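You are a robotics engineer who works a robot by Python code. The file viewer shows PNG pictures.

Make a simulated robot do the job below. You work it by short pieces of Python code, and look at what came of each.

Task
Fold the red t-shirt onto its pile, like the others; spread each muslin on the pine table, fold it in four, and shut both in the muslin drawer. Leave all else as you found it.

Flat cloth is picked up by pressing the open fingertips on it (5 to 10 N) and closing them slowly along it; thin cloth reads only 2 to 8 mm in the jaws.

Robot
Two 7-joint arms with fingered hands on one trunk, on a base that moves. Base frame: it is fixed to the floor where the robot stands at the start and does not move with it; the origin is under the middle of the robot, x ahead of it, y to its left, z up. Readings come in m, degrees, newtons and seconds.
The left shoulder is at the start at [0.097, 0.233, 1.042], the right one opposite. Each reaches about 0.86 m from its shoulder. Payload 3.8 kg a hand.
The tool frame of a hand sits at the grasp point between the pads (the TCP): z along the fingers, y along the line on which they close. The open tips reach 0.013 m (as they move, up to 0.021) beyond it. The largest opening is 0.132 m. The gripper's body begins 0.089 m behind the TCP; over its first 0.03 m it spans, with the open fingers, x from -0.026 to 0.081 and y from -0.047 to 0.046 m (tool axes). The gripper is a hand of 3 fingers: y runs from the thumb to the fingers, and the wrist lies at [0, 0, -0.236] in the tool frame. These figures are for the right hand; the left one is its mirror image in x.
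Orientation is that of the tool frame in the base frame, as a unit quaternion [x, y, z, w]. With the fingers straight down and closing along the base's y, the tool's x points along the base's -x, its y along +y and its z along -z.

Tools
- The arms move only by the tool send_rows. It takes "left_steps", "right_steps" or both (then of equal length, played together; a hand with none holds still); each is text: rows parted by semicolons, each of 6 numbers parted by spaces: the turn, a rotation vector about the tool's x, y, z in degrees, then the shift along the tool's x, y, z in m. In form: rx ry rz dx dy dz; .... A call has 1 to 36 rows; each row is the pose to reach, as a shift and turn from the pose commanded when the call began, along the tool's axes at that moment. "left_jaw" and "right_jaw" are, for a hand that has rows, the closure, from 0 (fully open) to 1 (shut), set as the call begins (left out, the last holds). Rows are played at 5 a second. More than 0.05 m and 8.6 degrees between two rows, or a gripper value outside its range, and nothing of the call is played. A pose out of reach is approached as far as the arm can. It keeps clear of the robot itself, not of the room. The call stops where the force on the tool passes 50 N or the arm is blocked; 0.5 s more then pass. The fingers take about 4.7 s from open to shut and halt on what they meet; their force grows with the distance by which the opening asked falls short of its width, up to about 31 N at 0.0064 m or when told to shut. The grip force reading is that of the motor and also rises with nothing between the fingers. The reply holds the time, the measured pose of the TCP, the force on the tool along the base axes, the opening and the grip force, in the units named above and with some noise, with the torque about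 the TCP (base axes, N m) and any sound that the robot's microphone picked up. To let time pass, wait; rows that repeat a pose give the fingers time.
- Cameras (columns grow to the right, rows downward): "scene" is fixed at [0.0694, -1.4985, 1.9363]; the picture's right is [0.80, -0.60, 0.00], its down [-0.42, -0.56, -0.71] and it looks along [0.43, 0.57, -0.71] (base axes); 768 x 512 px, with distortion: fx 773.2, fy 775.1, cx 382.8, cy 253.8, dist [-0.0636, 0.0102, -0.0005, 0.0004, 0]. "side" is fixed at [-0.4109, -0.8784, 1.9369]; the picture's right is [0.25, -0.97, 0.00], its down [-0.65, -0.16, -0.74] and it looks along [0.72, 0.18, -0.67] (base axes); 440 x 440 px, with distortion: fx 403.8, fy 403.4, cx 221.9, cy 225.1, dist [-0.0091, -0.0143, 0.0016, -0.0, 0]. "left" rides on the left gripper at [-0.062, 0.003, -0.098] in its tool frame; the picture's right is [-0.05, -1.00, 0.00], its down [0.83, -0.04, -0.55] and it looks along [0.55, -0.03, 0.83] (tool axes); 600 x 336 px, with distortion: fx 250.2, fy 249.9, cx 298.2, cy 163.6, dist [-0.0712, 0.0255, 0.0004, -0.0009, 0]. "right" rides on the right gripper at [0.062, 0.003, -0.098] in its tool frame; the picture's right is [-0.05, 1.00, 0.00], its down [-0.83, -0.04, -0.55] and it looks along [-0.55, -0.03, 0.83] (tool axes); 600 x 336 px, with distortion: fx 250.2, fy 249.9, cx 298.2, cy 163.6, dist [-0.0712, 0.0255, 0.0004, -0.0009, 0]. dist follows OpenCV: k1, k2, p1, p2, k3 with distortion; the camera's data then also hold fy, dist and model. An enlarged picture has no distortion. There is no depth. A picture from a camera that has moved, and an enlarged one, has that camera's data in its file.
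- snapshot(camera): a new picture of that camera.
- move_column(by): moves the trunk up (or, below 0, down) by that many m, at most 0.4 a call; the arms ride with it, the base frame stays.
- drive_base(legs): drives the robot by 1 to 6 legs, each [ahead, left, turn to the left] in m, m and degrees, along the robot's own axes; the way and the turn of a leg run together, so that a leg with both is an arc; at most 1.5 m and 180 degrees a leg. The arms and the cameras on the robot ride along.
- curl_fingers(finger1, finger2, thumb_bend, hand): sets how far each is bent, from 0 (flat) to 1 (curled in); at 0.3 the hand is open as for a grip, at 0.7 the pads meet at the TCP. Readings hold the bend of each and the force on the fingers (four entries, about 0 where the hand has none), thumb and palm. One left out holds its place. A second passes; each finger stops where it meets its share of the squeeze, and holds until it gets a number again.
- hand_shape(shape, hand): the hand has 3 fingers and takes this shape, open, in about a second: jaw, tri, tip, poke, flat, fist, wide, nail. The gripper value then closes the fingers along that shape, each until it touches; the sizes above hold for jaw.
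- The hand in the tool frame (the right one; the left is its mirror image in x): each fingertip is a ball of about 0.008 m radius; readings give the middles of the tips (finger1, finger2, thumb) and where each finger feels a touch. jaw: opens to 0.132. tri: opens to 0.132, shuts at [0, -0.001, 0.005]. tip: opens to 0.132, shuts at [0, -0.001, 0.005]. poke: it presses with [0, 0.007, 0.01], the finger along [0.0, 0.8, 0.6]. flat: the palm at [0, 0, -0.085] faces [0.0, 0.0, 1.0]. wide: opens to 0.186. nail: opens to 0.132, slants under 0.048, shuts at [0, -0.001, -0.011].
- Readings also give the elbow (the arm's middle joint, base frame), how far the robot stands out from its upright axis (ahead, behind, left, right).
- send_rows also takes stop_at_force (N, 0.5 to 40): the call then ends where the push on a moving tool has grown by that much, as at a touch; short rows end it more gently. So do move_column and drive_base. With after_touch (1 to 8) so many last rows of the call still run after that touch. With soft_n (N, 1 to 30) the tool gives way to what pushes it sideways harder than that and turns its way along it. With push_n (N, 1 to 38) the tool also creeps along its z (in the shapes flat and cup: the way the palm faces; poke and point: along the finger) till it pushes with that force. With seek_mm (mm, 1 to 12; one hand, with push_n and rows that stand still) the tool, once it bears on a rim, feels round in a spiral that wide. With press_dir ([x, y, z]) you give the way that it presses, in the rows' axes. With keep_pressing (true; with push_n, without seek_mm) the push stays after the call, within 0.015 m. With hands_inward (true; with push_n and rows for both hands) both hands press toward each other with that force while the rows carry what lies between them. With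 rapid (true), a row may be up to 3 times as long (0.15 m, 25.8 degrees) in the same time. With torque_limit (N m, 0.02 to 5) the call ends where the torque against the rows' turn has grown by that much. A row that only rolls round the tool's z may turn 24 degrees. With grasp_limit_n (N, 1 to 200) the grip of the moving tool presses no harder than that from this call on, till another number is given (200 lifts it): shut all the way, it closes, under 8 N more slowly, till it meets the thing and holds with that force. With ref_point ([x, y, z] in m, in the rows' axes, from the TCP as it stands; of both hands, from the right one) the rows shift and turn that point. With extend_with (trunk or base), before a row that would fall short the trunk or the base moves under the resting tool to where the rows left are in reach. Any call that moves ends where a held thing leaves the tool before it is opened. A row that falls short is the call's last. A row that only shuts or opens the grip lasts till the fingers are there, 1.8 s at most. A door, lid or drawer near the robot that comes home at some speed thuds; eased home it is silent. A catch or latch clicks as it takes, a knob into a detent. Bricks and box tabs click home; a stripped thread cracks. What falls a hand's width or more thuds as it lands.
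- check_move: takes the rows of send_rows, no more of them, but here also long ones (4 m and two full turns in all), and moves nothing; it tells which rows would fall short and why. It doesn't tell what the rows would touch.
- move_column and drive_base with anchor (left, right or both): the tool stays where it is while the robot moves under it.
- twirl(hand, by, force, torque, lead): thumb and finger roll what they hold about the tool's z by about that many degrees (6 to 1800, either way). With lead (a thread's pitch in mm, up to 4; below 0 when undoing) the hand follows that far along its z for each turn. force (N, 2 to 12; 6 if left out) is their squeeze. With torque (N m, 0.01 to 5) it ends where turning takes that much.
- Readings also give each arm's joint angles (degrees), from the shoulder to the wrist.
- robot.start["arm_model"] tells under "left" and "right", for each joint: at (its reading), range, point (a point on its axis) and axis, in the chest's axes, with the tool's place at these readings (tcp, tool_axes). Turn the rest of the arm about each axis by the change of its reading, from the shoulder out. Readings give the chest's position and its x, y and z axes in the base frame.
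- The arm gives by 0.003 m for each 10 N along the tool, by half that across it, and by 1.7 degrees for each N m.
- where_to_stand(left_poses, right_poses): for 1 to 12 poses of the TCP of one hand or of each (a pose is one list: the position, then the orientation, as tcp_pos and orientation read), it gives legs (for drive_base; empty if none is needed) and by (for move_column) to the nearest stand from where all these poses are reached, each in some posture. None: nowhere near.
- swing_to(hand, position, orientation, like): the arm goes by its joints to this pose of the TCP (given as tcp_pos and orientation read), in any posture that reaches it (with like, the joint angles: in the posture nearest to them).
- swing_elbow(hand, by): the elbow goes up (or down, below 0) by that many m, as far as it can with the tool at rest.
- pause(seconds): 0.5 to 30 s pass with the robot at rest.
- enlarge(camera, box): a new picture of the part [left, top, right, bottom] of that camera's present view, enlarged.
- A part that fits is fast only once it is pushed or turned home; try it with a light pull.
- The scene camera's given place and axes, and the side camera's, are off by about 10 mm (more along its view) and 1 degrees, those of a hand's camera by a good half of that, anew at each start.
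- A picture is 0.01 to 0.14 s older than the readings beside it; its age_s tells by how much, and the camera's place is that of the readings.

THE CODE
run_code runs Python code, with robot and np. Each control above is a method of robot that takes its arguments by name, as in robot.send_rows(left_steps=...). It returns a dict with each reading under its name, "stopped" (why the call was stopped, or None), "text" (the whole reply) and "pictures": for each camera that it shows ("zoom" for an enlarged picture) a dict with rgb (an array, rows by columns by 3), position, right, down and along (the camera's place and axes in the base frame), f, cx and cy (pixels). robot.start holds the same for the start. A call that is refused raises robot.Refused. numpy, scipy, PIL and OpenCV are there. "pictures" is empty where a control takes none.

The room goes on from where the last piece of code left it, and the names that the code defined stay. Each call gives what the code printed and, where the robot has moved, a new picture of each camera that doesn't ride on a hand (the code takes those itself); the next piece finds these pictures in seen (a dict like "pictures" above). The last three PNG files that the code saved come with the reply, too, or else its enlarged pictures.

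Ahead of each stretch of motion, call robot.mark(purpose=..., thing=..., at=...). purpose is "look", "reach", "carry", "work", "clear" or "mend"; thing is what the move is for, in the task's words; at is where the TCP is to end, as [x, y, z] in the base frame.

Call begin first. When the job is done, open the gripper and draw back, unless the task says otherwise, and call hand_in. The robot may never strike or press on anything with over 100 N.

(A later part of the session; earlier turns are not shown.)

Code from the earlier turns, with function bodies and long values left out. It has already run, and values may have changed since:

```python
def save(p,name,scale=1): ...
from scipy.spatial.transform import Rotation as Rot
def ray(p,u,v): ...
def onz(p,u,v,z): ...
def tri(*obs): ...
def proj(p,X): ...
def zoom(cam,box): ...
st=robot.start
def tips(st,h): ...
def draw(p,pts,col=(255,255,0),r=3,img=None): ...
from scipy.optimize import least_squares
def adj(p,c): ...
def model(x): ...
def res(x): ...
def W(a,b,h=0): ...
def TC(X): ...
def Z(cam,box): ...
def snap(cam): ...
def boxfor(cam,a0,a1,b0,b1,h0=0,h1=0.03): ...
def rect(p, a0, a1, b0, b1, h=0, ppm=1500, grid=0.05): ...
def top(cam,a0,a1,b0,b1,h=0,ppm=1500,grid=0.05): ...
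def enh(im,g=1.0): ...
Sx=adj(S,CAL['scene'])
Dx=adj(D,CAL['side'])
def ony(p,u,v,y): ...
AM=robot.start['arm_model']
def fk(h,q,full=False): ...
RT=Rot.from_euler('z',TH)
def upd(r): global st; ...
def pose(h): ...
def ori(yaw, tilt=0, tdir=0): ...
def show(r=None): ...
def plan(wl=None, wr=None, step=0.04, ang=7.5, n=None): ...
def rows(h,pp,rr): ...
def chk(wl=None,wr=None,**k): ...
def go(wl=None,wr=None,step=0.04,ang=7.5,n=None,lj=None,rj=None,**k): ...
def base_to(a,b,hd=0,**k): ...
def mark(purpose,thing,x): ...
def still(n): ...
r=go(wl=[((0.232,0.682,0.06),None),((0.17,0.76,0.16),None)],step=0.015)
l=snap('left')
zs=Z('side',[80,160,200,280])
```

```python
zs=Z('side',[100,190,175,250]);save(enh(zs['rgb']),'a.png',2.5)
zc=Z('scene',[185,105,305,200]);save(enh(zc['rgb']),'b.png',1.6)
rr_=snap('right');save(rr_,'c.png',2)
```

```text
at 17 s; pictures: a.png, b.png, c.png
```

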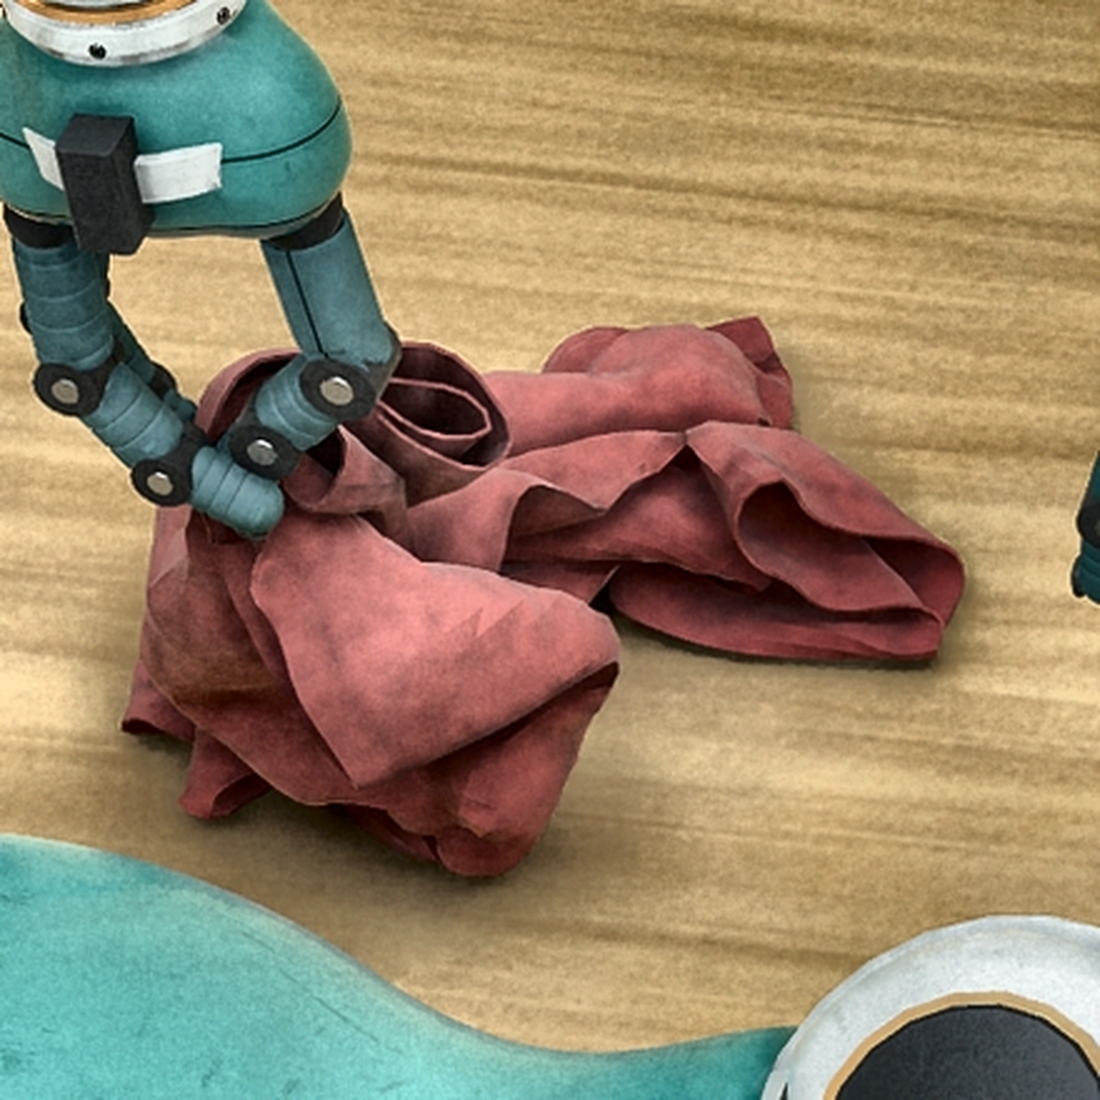

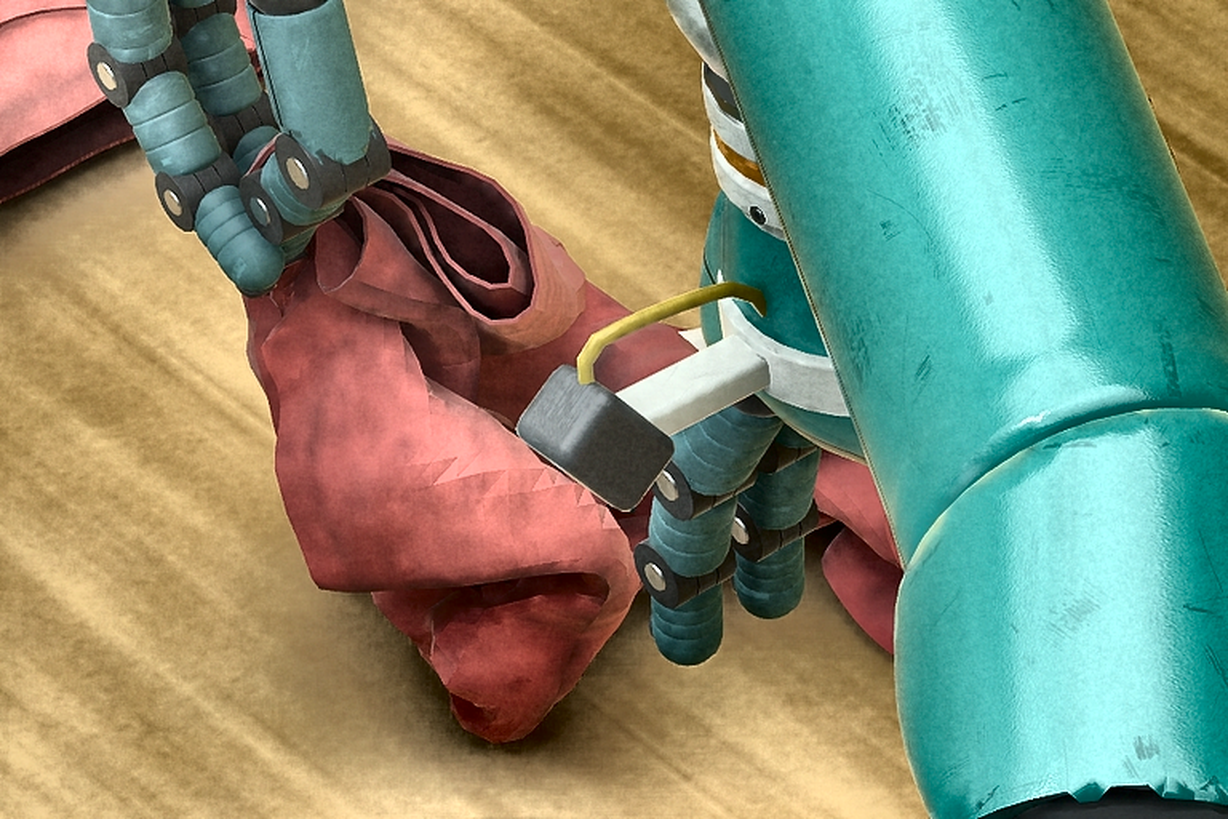

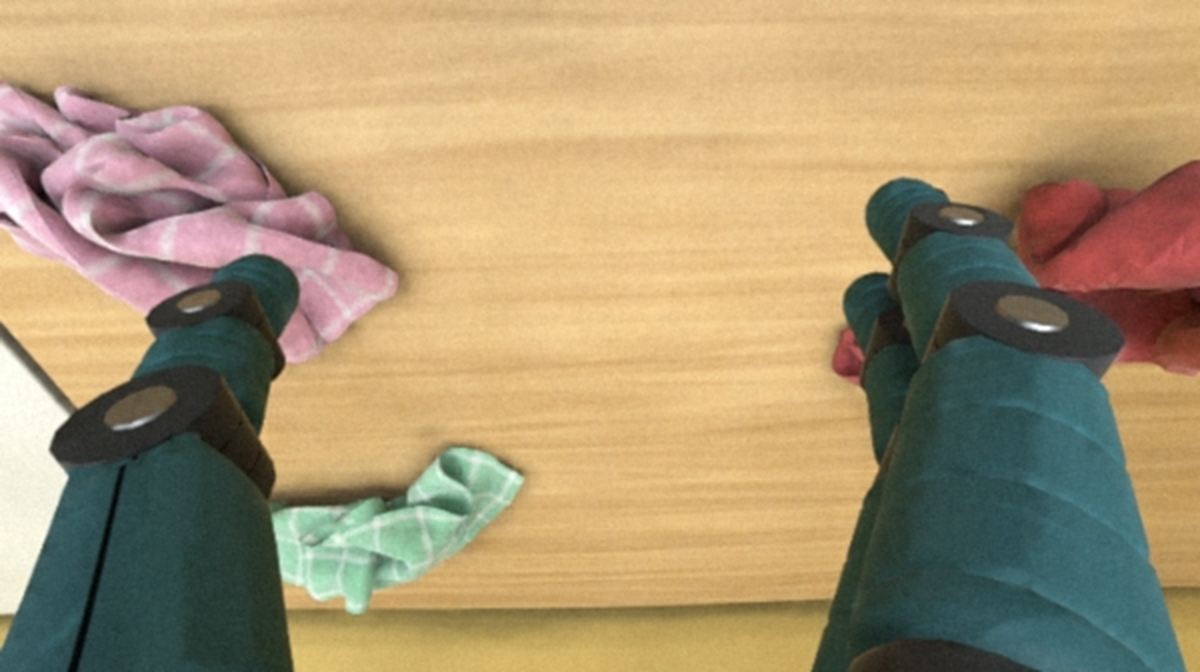

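```python
def chest(): return np.array(st['chest position']),np.array(st['chest axes']).T
def ik(h,x,R,q0=None):
    Cp,Cr=chest();q0=np.array(st[h+'_joint angles'] if q0 is None else q0,float);rg=np.array(AM[h]['range']);Pt=Cr.T@(W(*x)-Cp);Rt=Cr.T@R.as_matrix()
    def f(q):
        P,Rr=fk(h,q);return np.r_[(P-Pt)*1000,np.degrees(Rot.from_matrix(Rr@Rt.T).as_rotvec())*3,(q-q0)*0.02]
    s=least_squares(f,np.clip(q0,rg[:,0]+3.1,rg[:,1]-3.1),bounds=(rg[:,0]+3,rg[:,1]-3))
    return s.x.round(0),round(float(np.linalg.norm(s.fun[:6])),1)
for x,R in[((0.25,0.78,0.35),ori(90)),((0.25,0.78,0.35),ori(90,30,0)),((0.28,0.78,0.45),ori(90,45,0)),((0.28,0.78,0.55),ori(90,60,0)),((0.28,0.78,0.55),ori(90,60,-45)),((0.4,0.85,0.55),ori(180,60,0)),((0.4,0.85,0.55),ori(0,60,0))]:
    print(x,ik('left',x,R))
chk(wl=[((0.26,0.78,0.45),ori(90,45,0))]);
```

```text
(0.25, 0.78, 0.35) (array([158.,  52., -83.,  74., -55., 112., -28.]), 0.0)
(0.25, 0.78, 0.35) (array([152.,  60., -66., 104., -80., 105., -12.]), 0.0)
(0.28, 0.78, 0.45) (array([161.,  58., -69.,  94., -90., 104., -21.]), 0.0)
(0.28, 0.78, 0.55) (array([ 167.,   56.,  -66.,   88., -101.,  104.,  -27.]), 0.0)
(0.28, 0.78, 0.55) (array([152.,  69., -51.,  85., -76.,  82., -25.]), 0.0)
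(0.4, 0.85, 0.55) (array([ 161.,   59.,  -71.,   72., -105.,   91.,   45.]), 0.0)
(0.4, 0.85, 0.55) (array([ 165.,   59.,  -80.,   72., -100.,   86., -134.]), 0.0)
8 rows: every row is in reach
left fingertips at the last pose, as now bent (base frame): [[0.689, -0.156, 1.251], [0.671, -0.179, 1.237], [0.679, -0.17, 1.245]]
at 17 s; pictures: scene, side
```

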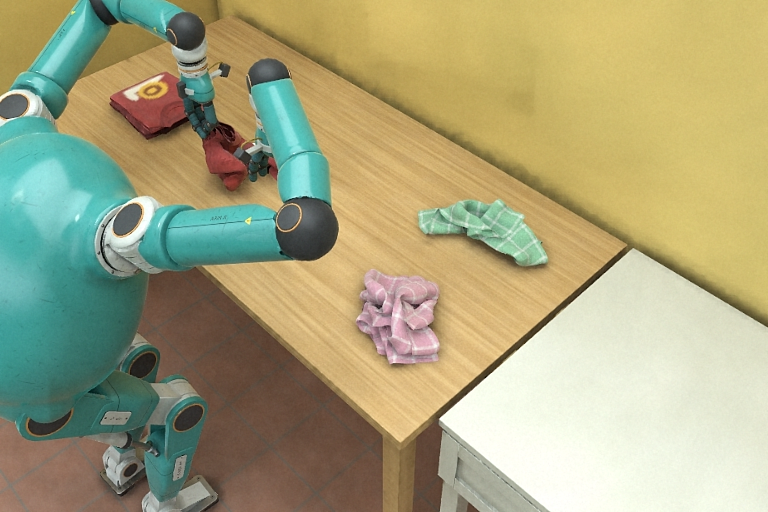

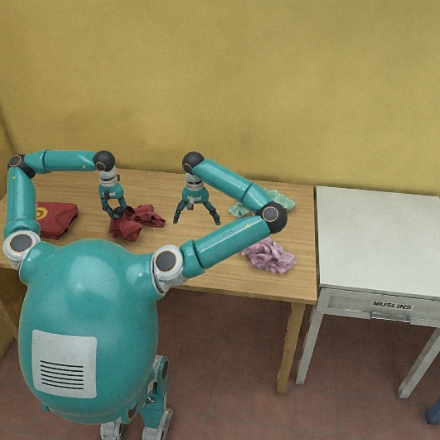

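```python
mark('work','red t-shirt',(0.28,0.80,0.42))
r=go(wl=[((0.28,0.80,0.42),ori(90,35,-20))],step=0.025);show(r);print(st['left_fingertips'])
zs=Z('side',[60,110,200,250]);save(enh(zs['rgb']),'a.png',2.3)
zc=Z('scene',[110,0,400,205]);save(enh(zc['rgb']),'b.png',1.6)
l=snap('left');save(l,'c.png',2)
```

```text
left tc [0.28 0.8  0.42] y [ 0.06  0.98 -0.19] z [ 0.54 -0.2  -0.82] F [-0.3, -0.1, -0.5] gap 0.0 gf 30.7 q [151.0, 64.4, -59.8, 93.0, -79.9, 101.8, -22.9]
right tc [0.13  0.444 0.202] y [-0.02  1.   -0.01] z [-0.   -0.01 -1.  ] F [-0.1, -0.1, -0.3] gap 0.132 gf 0.0 q [147.1, 97.0, -82.2, 128.5, 124.3, -100.4, -24.8]
t 20.2 base [0.2011, -0.3058, 6.9] chest [0.2516, -0.3032, 1.0326]
[[-0.0121, 0.0136, 0.0035], [0.0115, -0.0064, 0.0002], [-0.0005, 0.0012, 0.0014]]
at 21 s; pictures: scene, side, a.png, b.png, c.png
```

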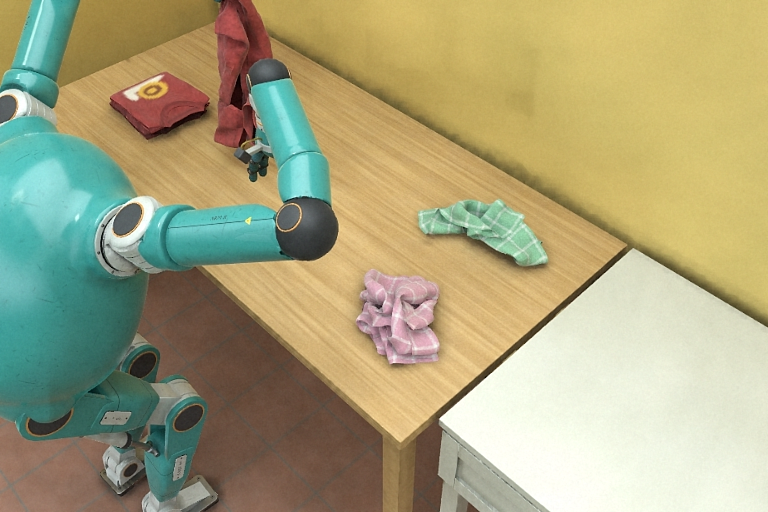

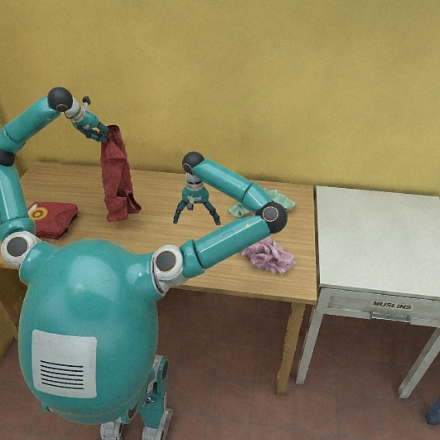

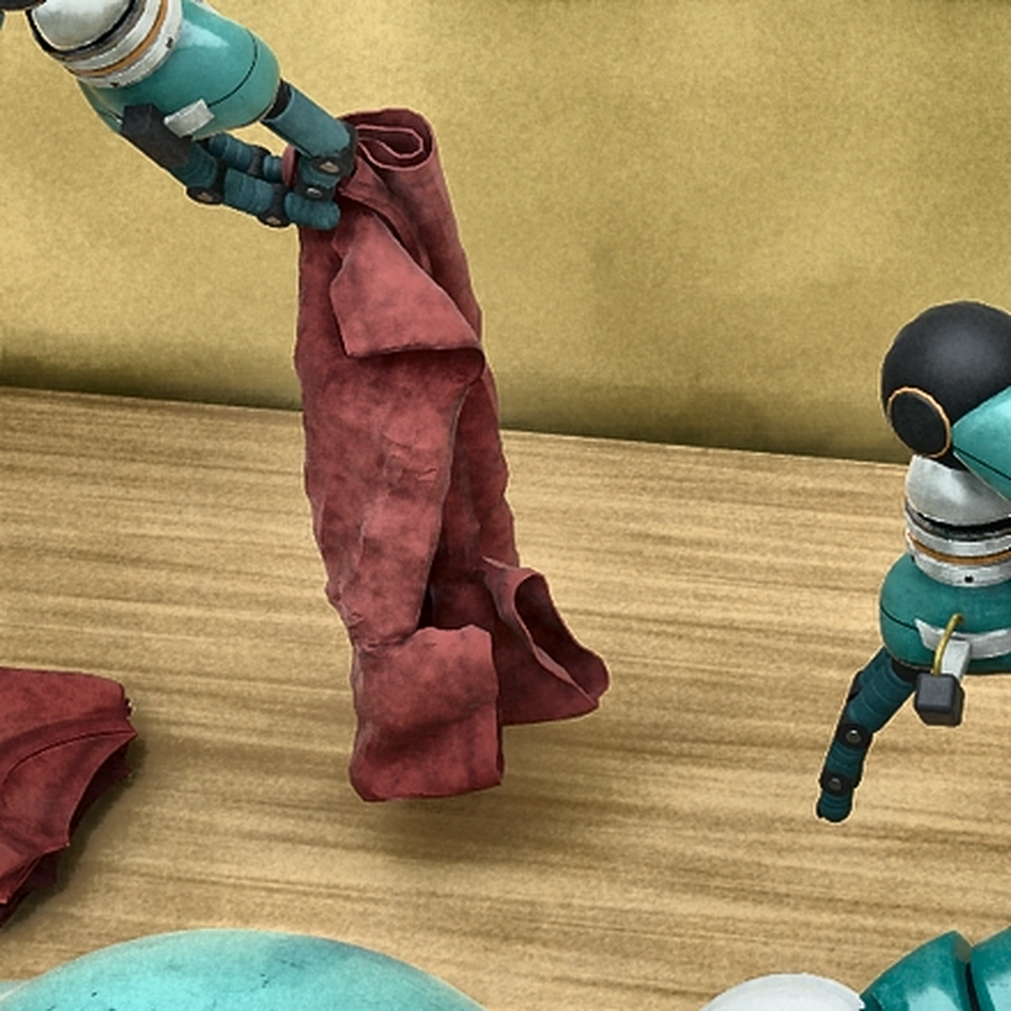

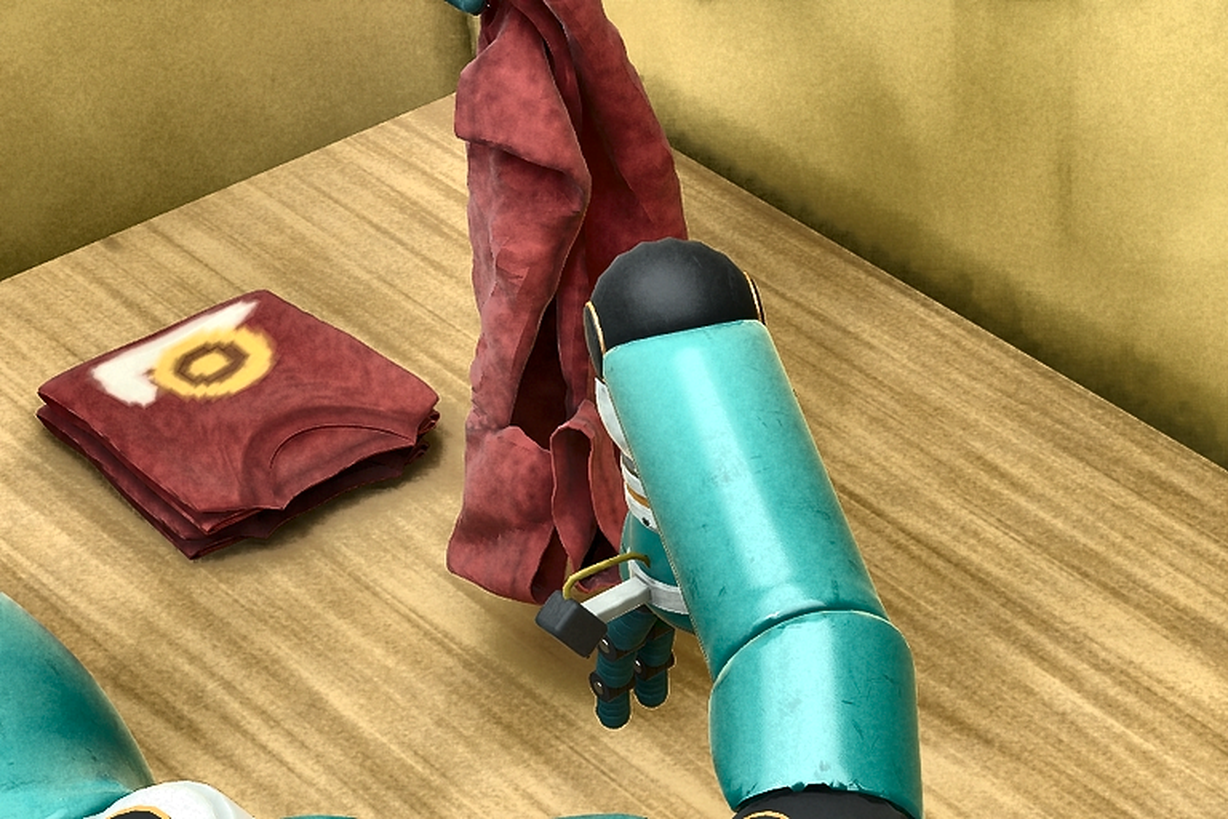

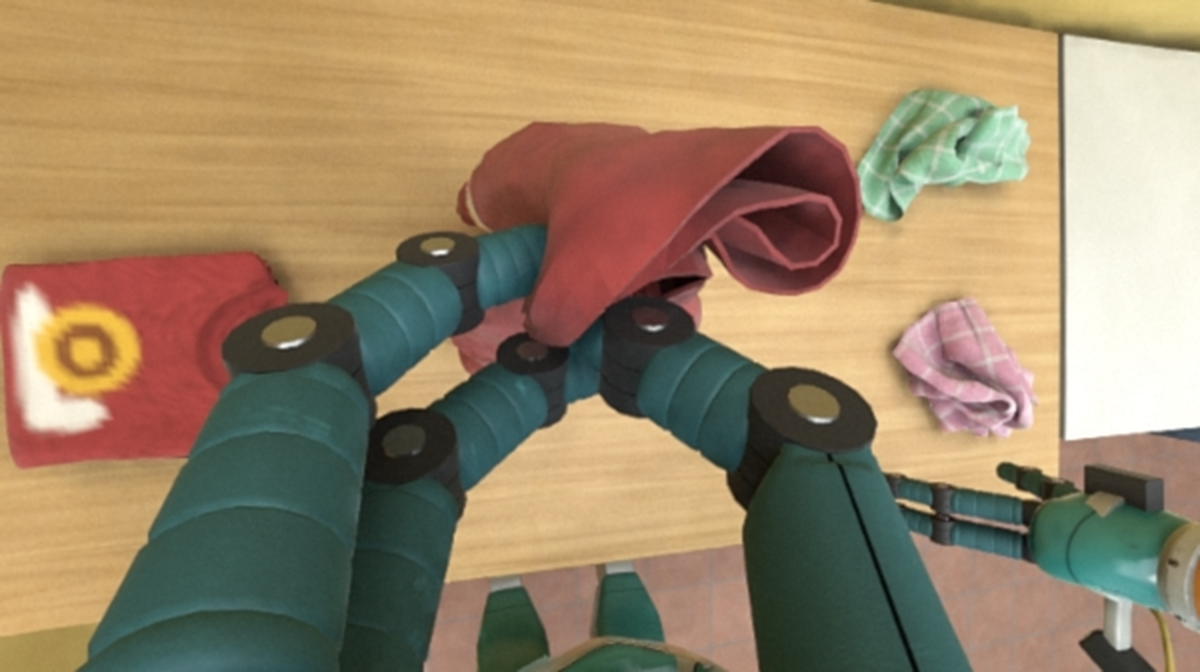

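```python
zs=Z('side',[85,118,140,173]);save(enh(zs['rgb']),'a.png',2.3)
zc=Z('scene',[190,0,310,80]);save(enh(zc['rgb']),'b.png',1.6)
zl=zoom('left',[210,45,450,200]);save(enh(zl['rgb']),'c.png',2)
zs0=zs;zc0=zc
T=tips(st,'left');print(proj(zs,T)*2.3,proj(zc,T)*1.6)
```

```text
[[290.7556 302.2324]
 [353.8651 397.3659]
 [331.8857 346.6269]] [[ 318.483  -116.0227]
 [ 288.6087  -16.3437]
 [ 308.6441  -66.8622]]
at 25 s; pictures: a.png, b.png, c.png
```

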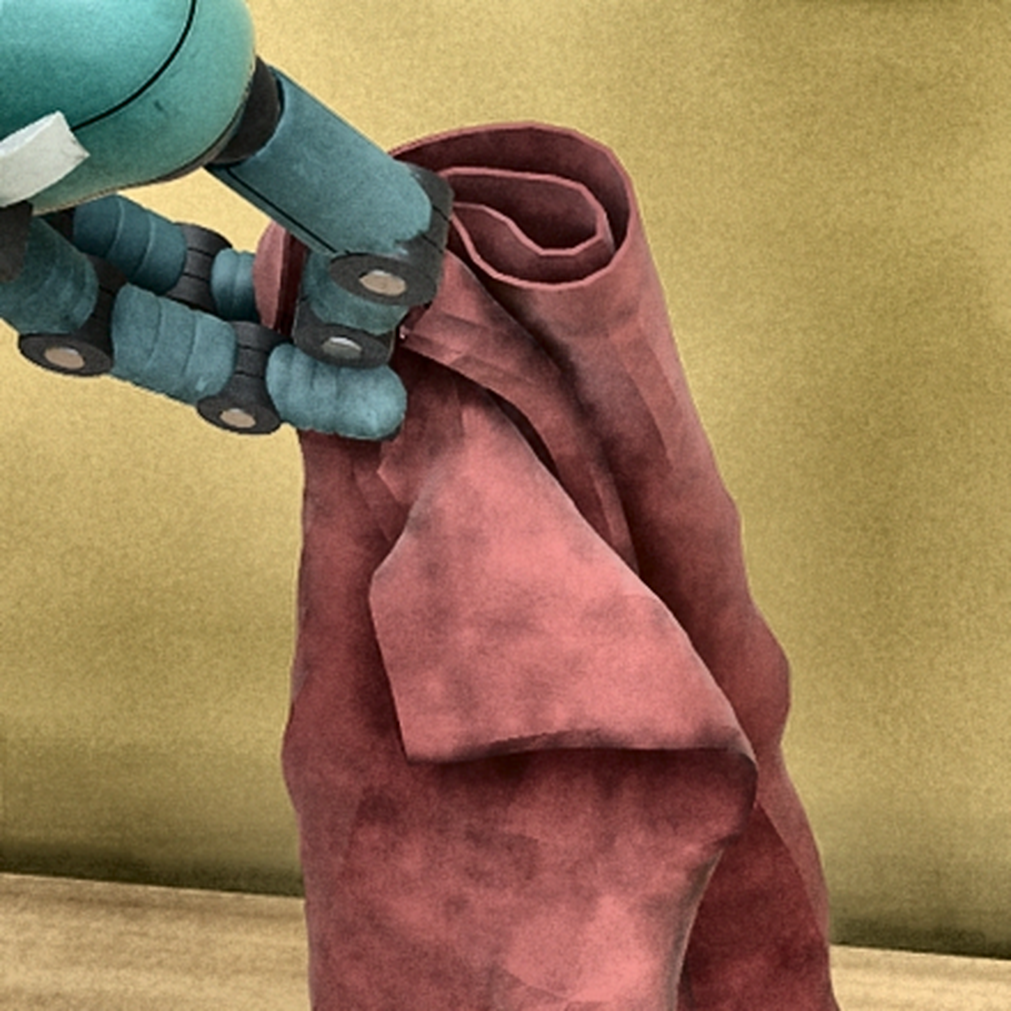

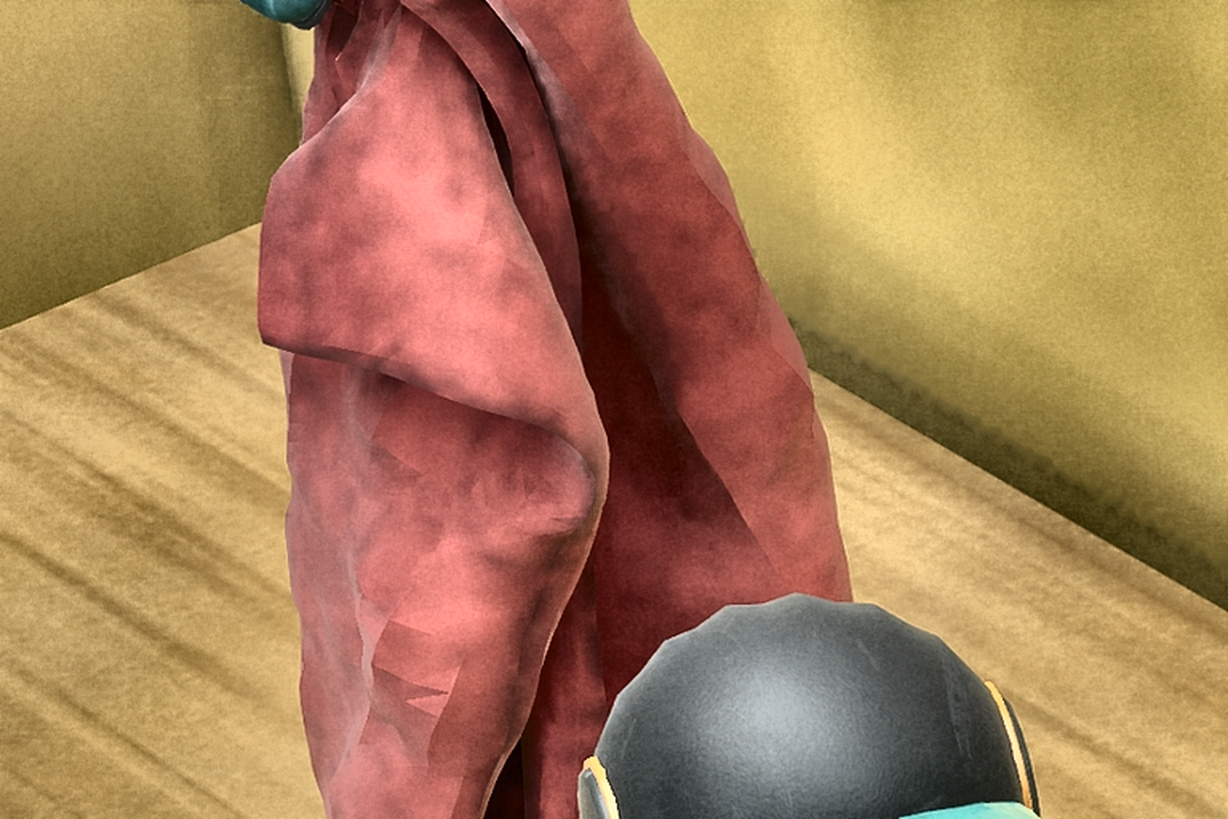

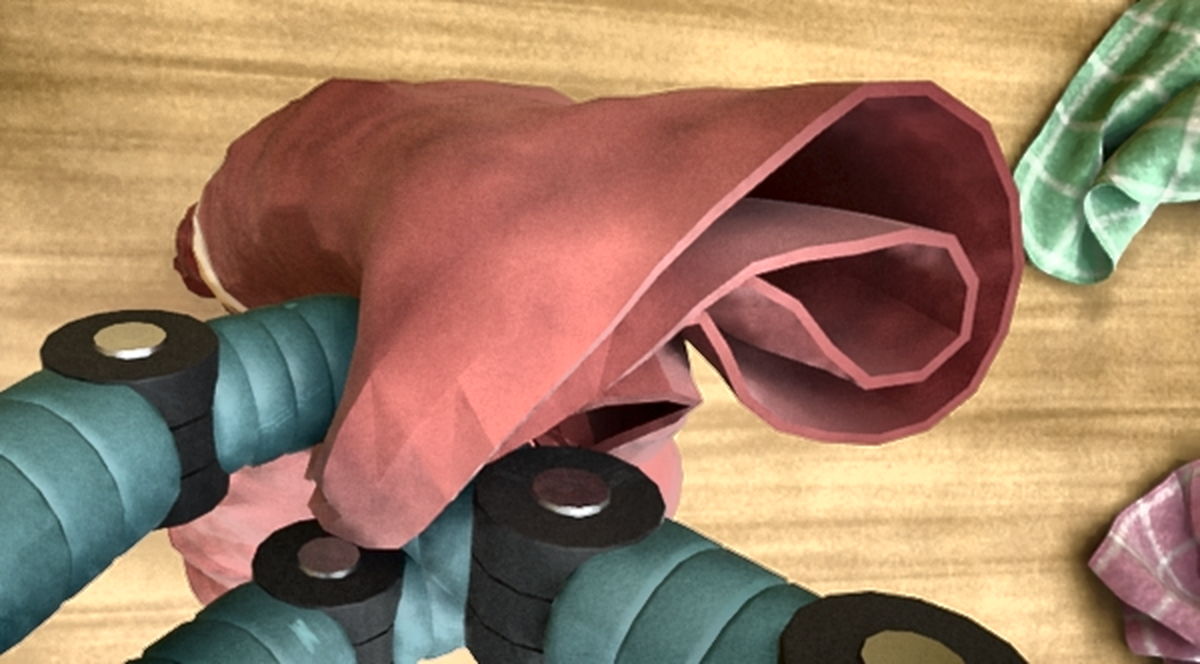

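```python
for n,a,b in[('corner',(410,760),(262,343)),('hem1',(372,592),(272,178)),('fold',(755,765),(603,450)),('hemtop',(462,400),(395,15)),('mid',(560,748),(400,378))]:
    X,e=tri((zs0,a[0]/2.3,a[1]/2.3),(zc0,b[0]/1.6,b[1]/1.6));print(n,TC(X),e)
print([TC(t) for t in T]);print(TC(Sx['position']),TC(Dx['position']))
```

```text
corner [0.2465 0.7863 0.3484] [0.0001, 0.0001]
hem1 [0.2591 0.7927 0.3778] [0.0004, 0.0004]
fold [0.2898 0.7348 0.3263] [0.0014, 0.0014]
hemtop [0.2838 0.7778 0.4082] [0.0005, 0.0005]
mid [0.2624 0.7624 0.3436] [0.0001, 0.0001]
[array([0.2931, 0.8133, 0.4208]), array([0.2702, 0.7931, 0.4147]), array([0.2814, 0.801 , 0.4187])]
[-0.5027 -0.4787  1.1337] [-0.9073  0.1957  1.1402]
at 25 s; pictures: none, as the robot has not moved
```

```python
def oz(z,y):
    z=np.array(z,float);z/=np.linalg.norm(z);y=np.array(y,float);y-=z*(y@z);y/=np.linalg.norm(y)
    return RT*Rot.from_matrix(np.stack([np.cross(y,z),y,z],1))
def az(a,e=0): a,e=np.radians([a,e]);return np.array([np.cos(a)*np.cos(e),np.sin(a)*np.cos(e),np.sin(e)])
def ikpath(h,w,**k):
    o=plan(**{'wl' if h=='left' else 'wr':w},**k)[h];q=None;worst=0;out=[]
    for P,R in zip(o[0],o[1]):
        q,e=ik(h,TC(P),R,q);worst=max(worst,e);out.append(q)
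    return q,worst,len(out)
print(ikpath('left',[((0.35,0.76,0.42),ori(155,35,-30))]))
for y in([0,1,-0.3],[0,-1,0.3]):
    for a,e in((25,0),(25,-20),(40,0)):
        R=oz(az(a,e),y);x=np.array([0.345,0.725,0.35])-0.08*az(a,e)
        print(y,a,e,ikpath('right',[(x,R)]))
R=oz(az(25,0),[0,1,-0.3]);x=np.array([0.345,0.725,0.35])-0.1*az(25,0)
chk([((0.35,0.76,0.42),ori(155,35,-30))],[(x,R)])
R=oz(az(25,0),[0,-1,0.3])
chk([((0.35,0.76,0.42),ori(155,35,-30))],[(x,R)]);
```

```text
(array([150.,  56., -64.,  76., -81.,  95.,  34.]), 0, 9)
[0, 1, -0.3] 25 0 (array([  86.,  -13.,   -3.,  141.,  -11., -103., -112.]), 13.2, 14)
[0, 1, -0.3] 25 -20 (array([152.,  69., -74., 129.,  64., -73., -17.]), 0, 11)
[0, 1, -0.3] 40 0 (array([ 83.,  25.,  -2., 140.,  33., -89., -87.]), 8.4, 14)
[0, -1, 0.3] 25 0 (array([  86.,  -18.,   -1.,  141.,  -13., -102.,   63.]), 15.8, 21)
[0, -1, 0.3] 25 -20 (array([159.,  70., -82., 129.,  65., -69., 165.]), 0, 21)
[0, -1, 0.3] 40 0 (array([110.,  78., -49., 141.,  30., -53., 147.]), 0.1, 19)
14 rows: right hand would fall short: row 9, 10, 11, 12, 13, 14 (row 9: joint 4, 6 at its end (1 is at the shoulder); short by 0.01 m and 3.0 degrees; another posture of the arm reaches the last pose; with extend_with the robot looks for a place from which the rows are in reach)
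left fingertips at the last pose, as now bent (base frame): [[0.765, -0.168, 1.204], [0.771, -0.194, 1.22], [0.77, -0.181, 1.214]]
right fingertips at the last pose, as now bent (base frame): [[0.654, -0.21, 1.112], [0.65, -0.204, 1.135], [0.724, -0.328, 1.17]]
21 rows: right hand would fall short: row 16, 17, 18, 19, 20, 21 (row 16: joint 4 at its end (1 is at the shoulder); short by 0.004 m and 2.0 degrees; another posture of the arm reaches the last pose; with extend_with the robot looks for a place from which the rows are in reach)
left fingertips at the last pose, as now bent (base frame): [[0.765, -0.168, 1.204], [0.771, -0.194, 1.22], [0.77, -0.181, 1.214]]
right fingertips at the last pose, as now bent (base frame): [[0.723, -0.324, 1.181], [0.727, -0.33, 1.158], [0.65, -0.207, 1.123]]
at 25 s; pictures: scene, side
```

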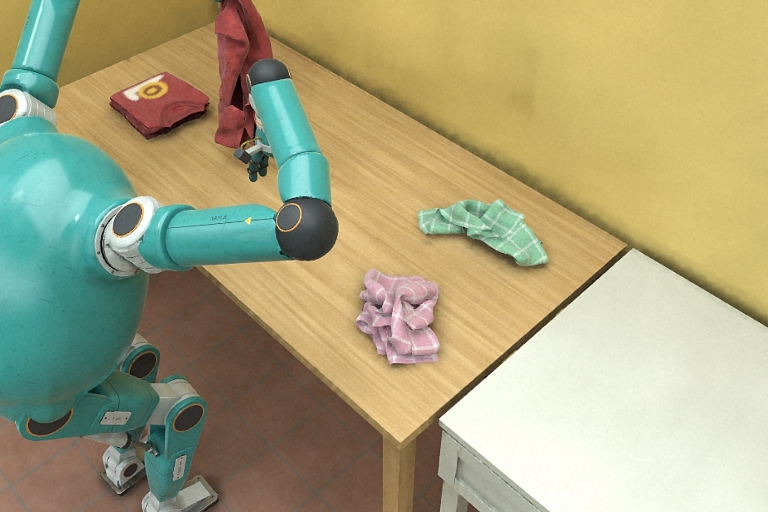

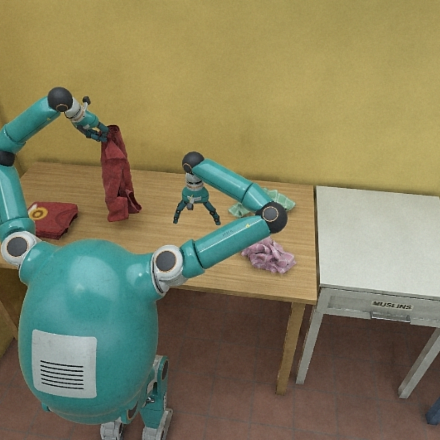

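```python
Lw=[((0.36,0.77,0.42),ori(180,35,-30))]
zr=az(55,-5);R=oz(zr,az(140,-20));x=np.array([0.372,0.737,0.35])-0.11*zr
print(ikpath('left',Lw),ikpath('right',[(x,R)]))
r=chk(Lw,[(x,R)])
if 'every row' in r['text']:
    mark('reach','red t-shirt',x)
    r=go(Lw,[(x,R)],step=0.025,ang=6,rj=0.65);show(r)
    zs=Z('side',[80,100,200,220]);save(enh(zs['rgb']),'a.png',2.3)
    zc=Z('scene',[190,0,400,140]);save(enh(zc['rgb']),'b.png',1.6)
    rr_=snap('right');save(rr_,'c.png',2)
```

```text
(array([151.,  57., -66.,  74., -80.,  93.,  56.]), 0, 13) (array([131.,  92., -77., 127.,  66., -13., -62.]), 0, 15)
15 rows: every row is in reach
left fingertips at the last pose, as now bent (base frame): [[0.769, -0.162, 1.202], [0.785, -0.181, 1.222], [0.779, -0.171, 1.214]]
right fingertips at the last pose, as now bent (base frame): [[0.685, -0.266, 1.12], [0.679, -0.26, 1.142], [0.807, -0.327, 1.181]]
left tc [0.36  0.771 0.42 ] y [-0.86 -0.08 -0.5 ] z [ 0.5  -0.29 -0.82] F [0.0, 0.0, -0.7] gap 0.0 gf 31.3 q [150.4, 56.8, -65.8, 74.2, -80.5, 93.3, 56.5]
right tc [0.309 0.648 0.36 ] y [-0.79  0.52 -0.34] z [ 0.57  0.82 -0.08] F [-1.1, 0.2, -0.5] gap 0.0458 gf 0.0 q [130.1, 92.3, -75.9, 126.6, 66.1, -13.6, -61.7]
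t 29.6 base [0.201, -0.3058, 6.9] chest [0.2514, -0.3032, 1.032]
at 31 s; pictures: scene, side, a.png, b.png, c.png
```

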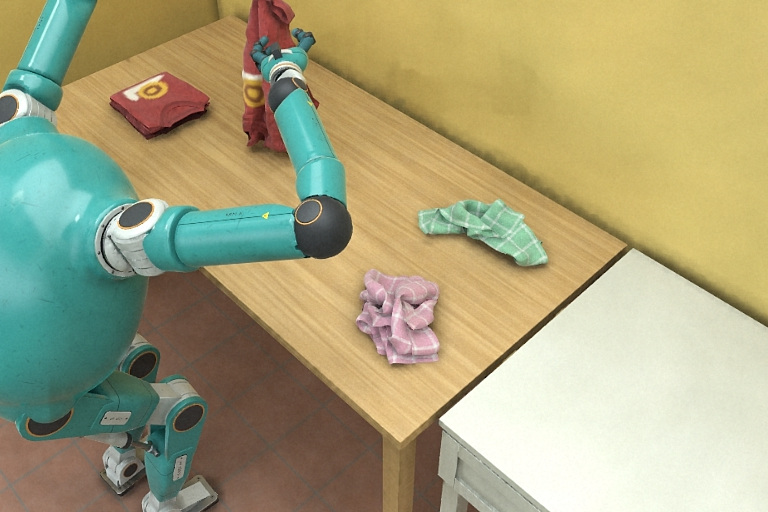

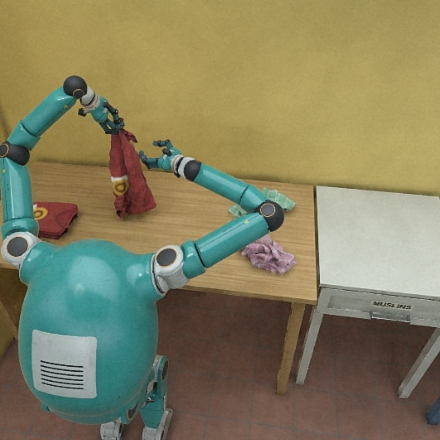

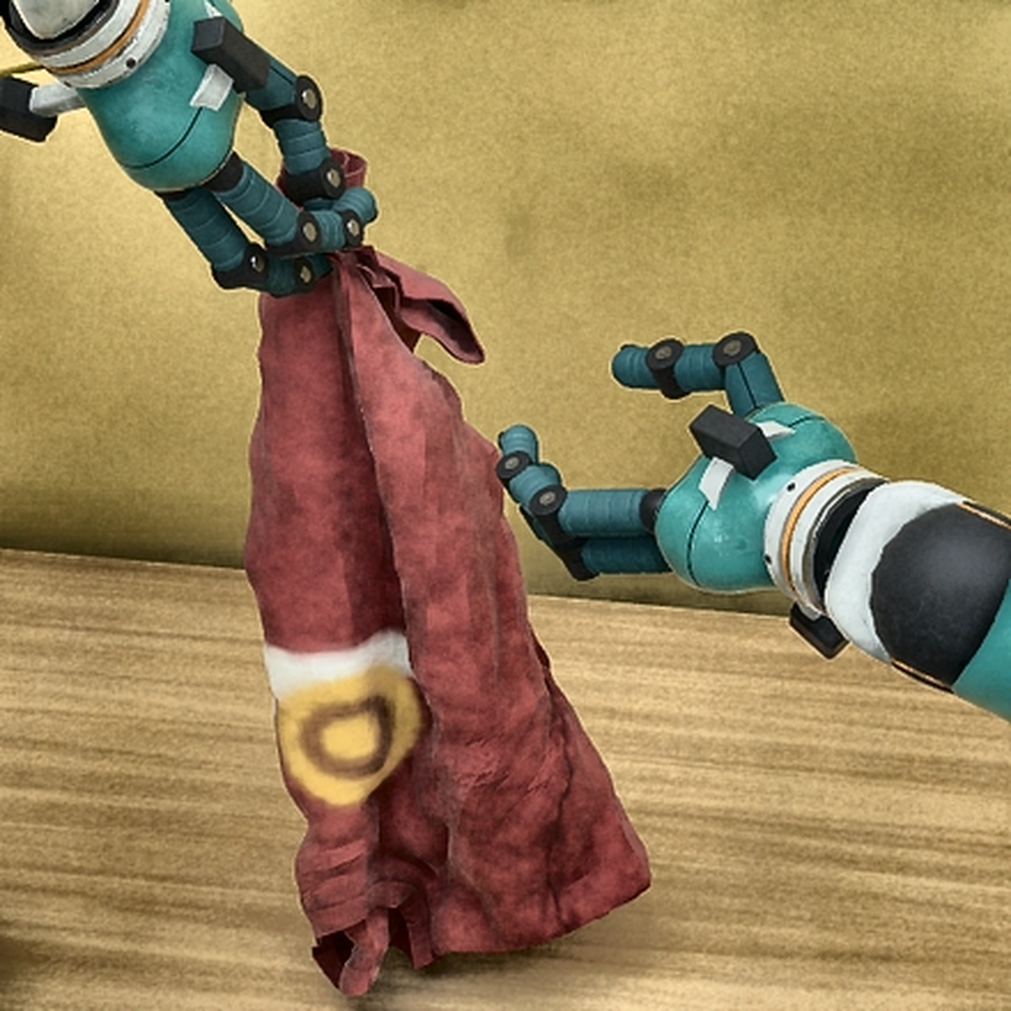

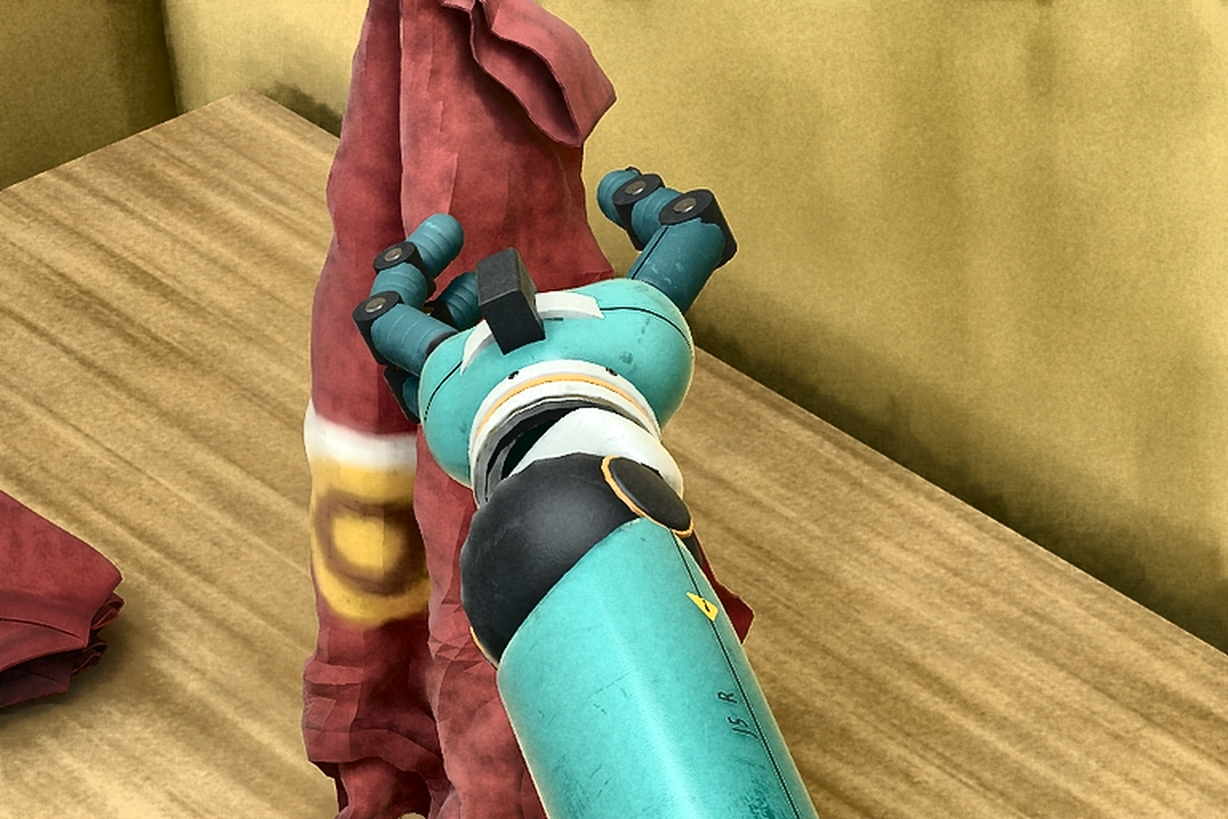

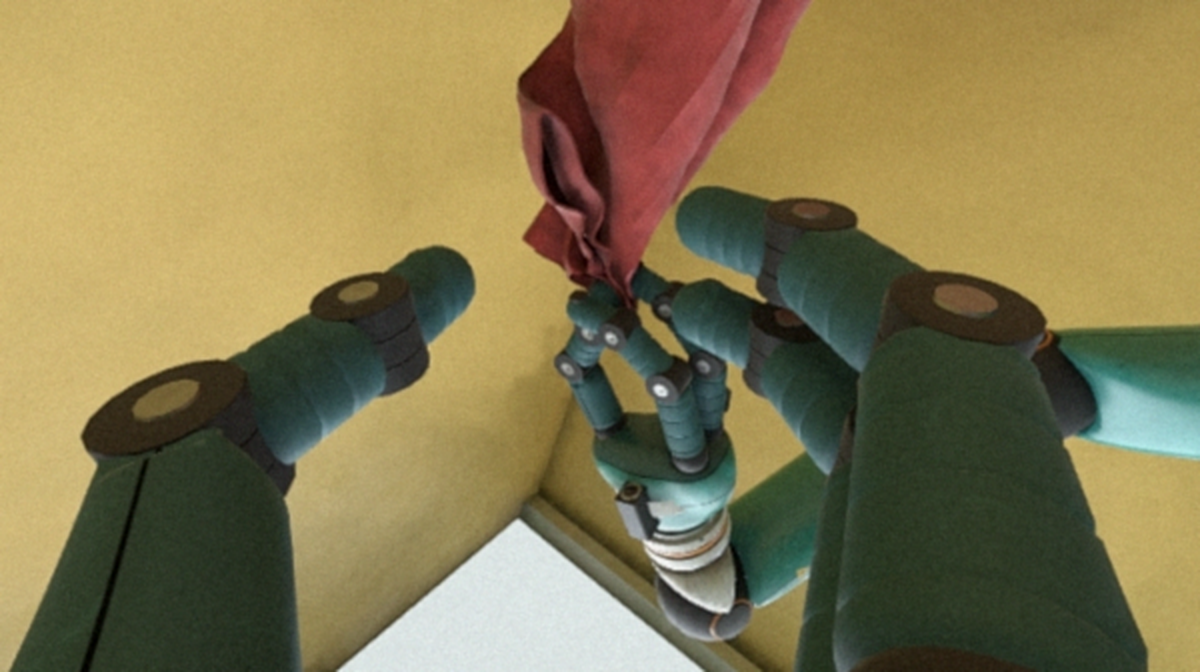

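```python
zs=Z('side',[105,115,160,170]);save(enh(zs['rgb']),'a.png',2.3)
zc=Z('scene',[240,0,330,60]);save(enh(zc['rgb']),'b.png',1.4)
zr_=zoom('right',[220,0,380,170]);save(enh(zr_['rgb']),'c.png',1.8);print(zr_['rgb'].shape)
```

```text
(332, 600, 3)
at 32 s; pictures: a.png, b.png, c.png
```

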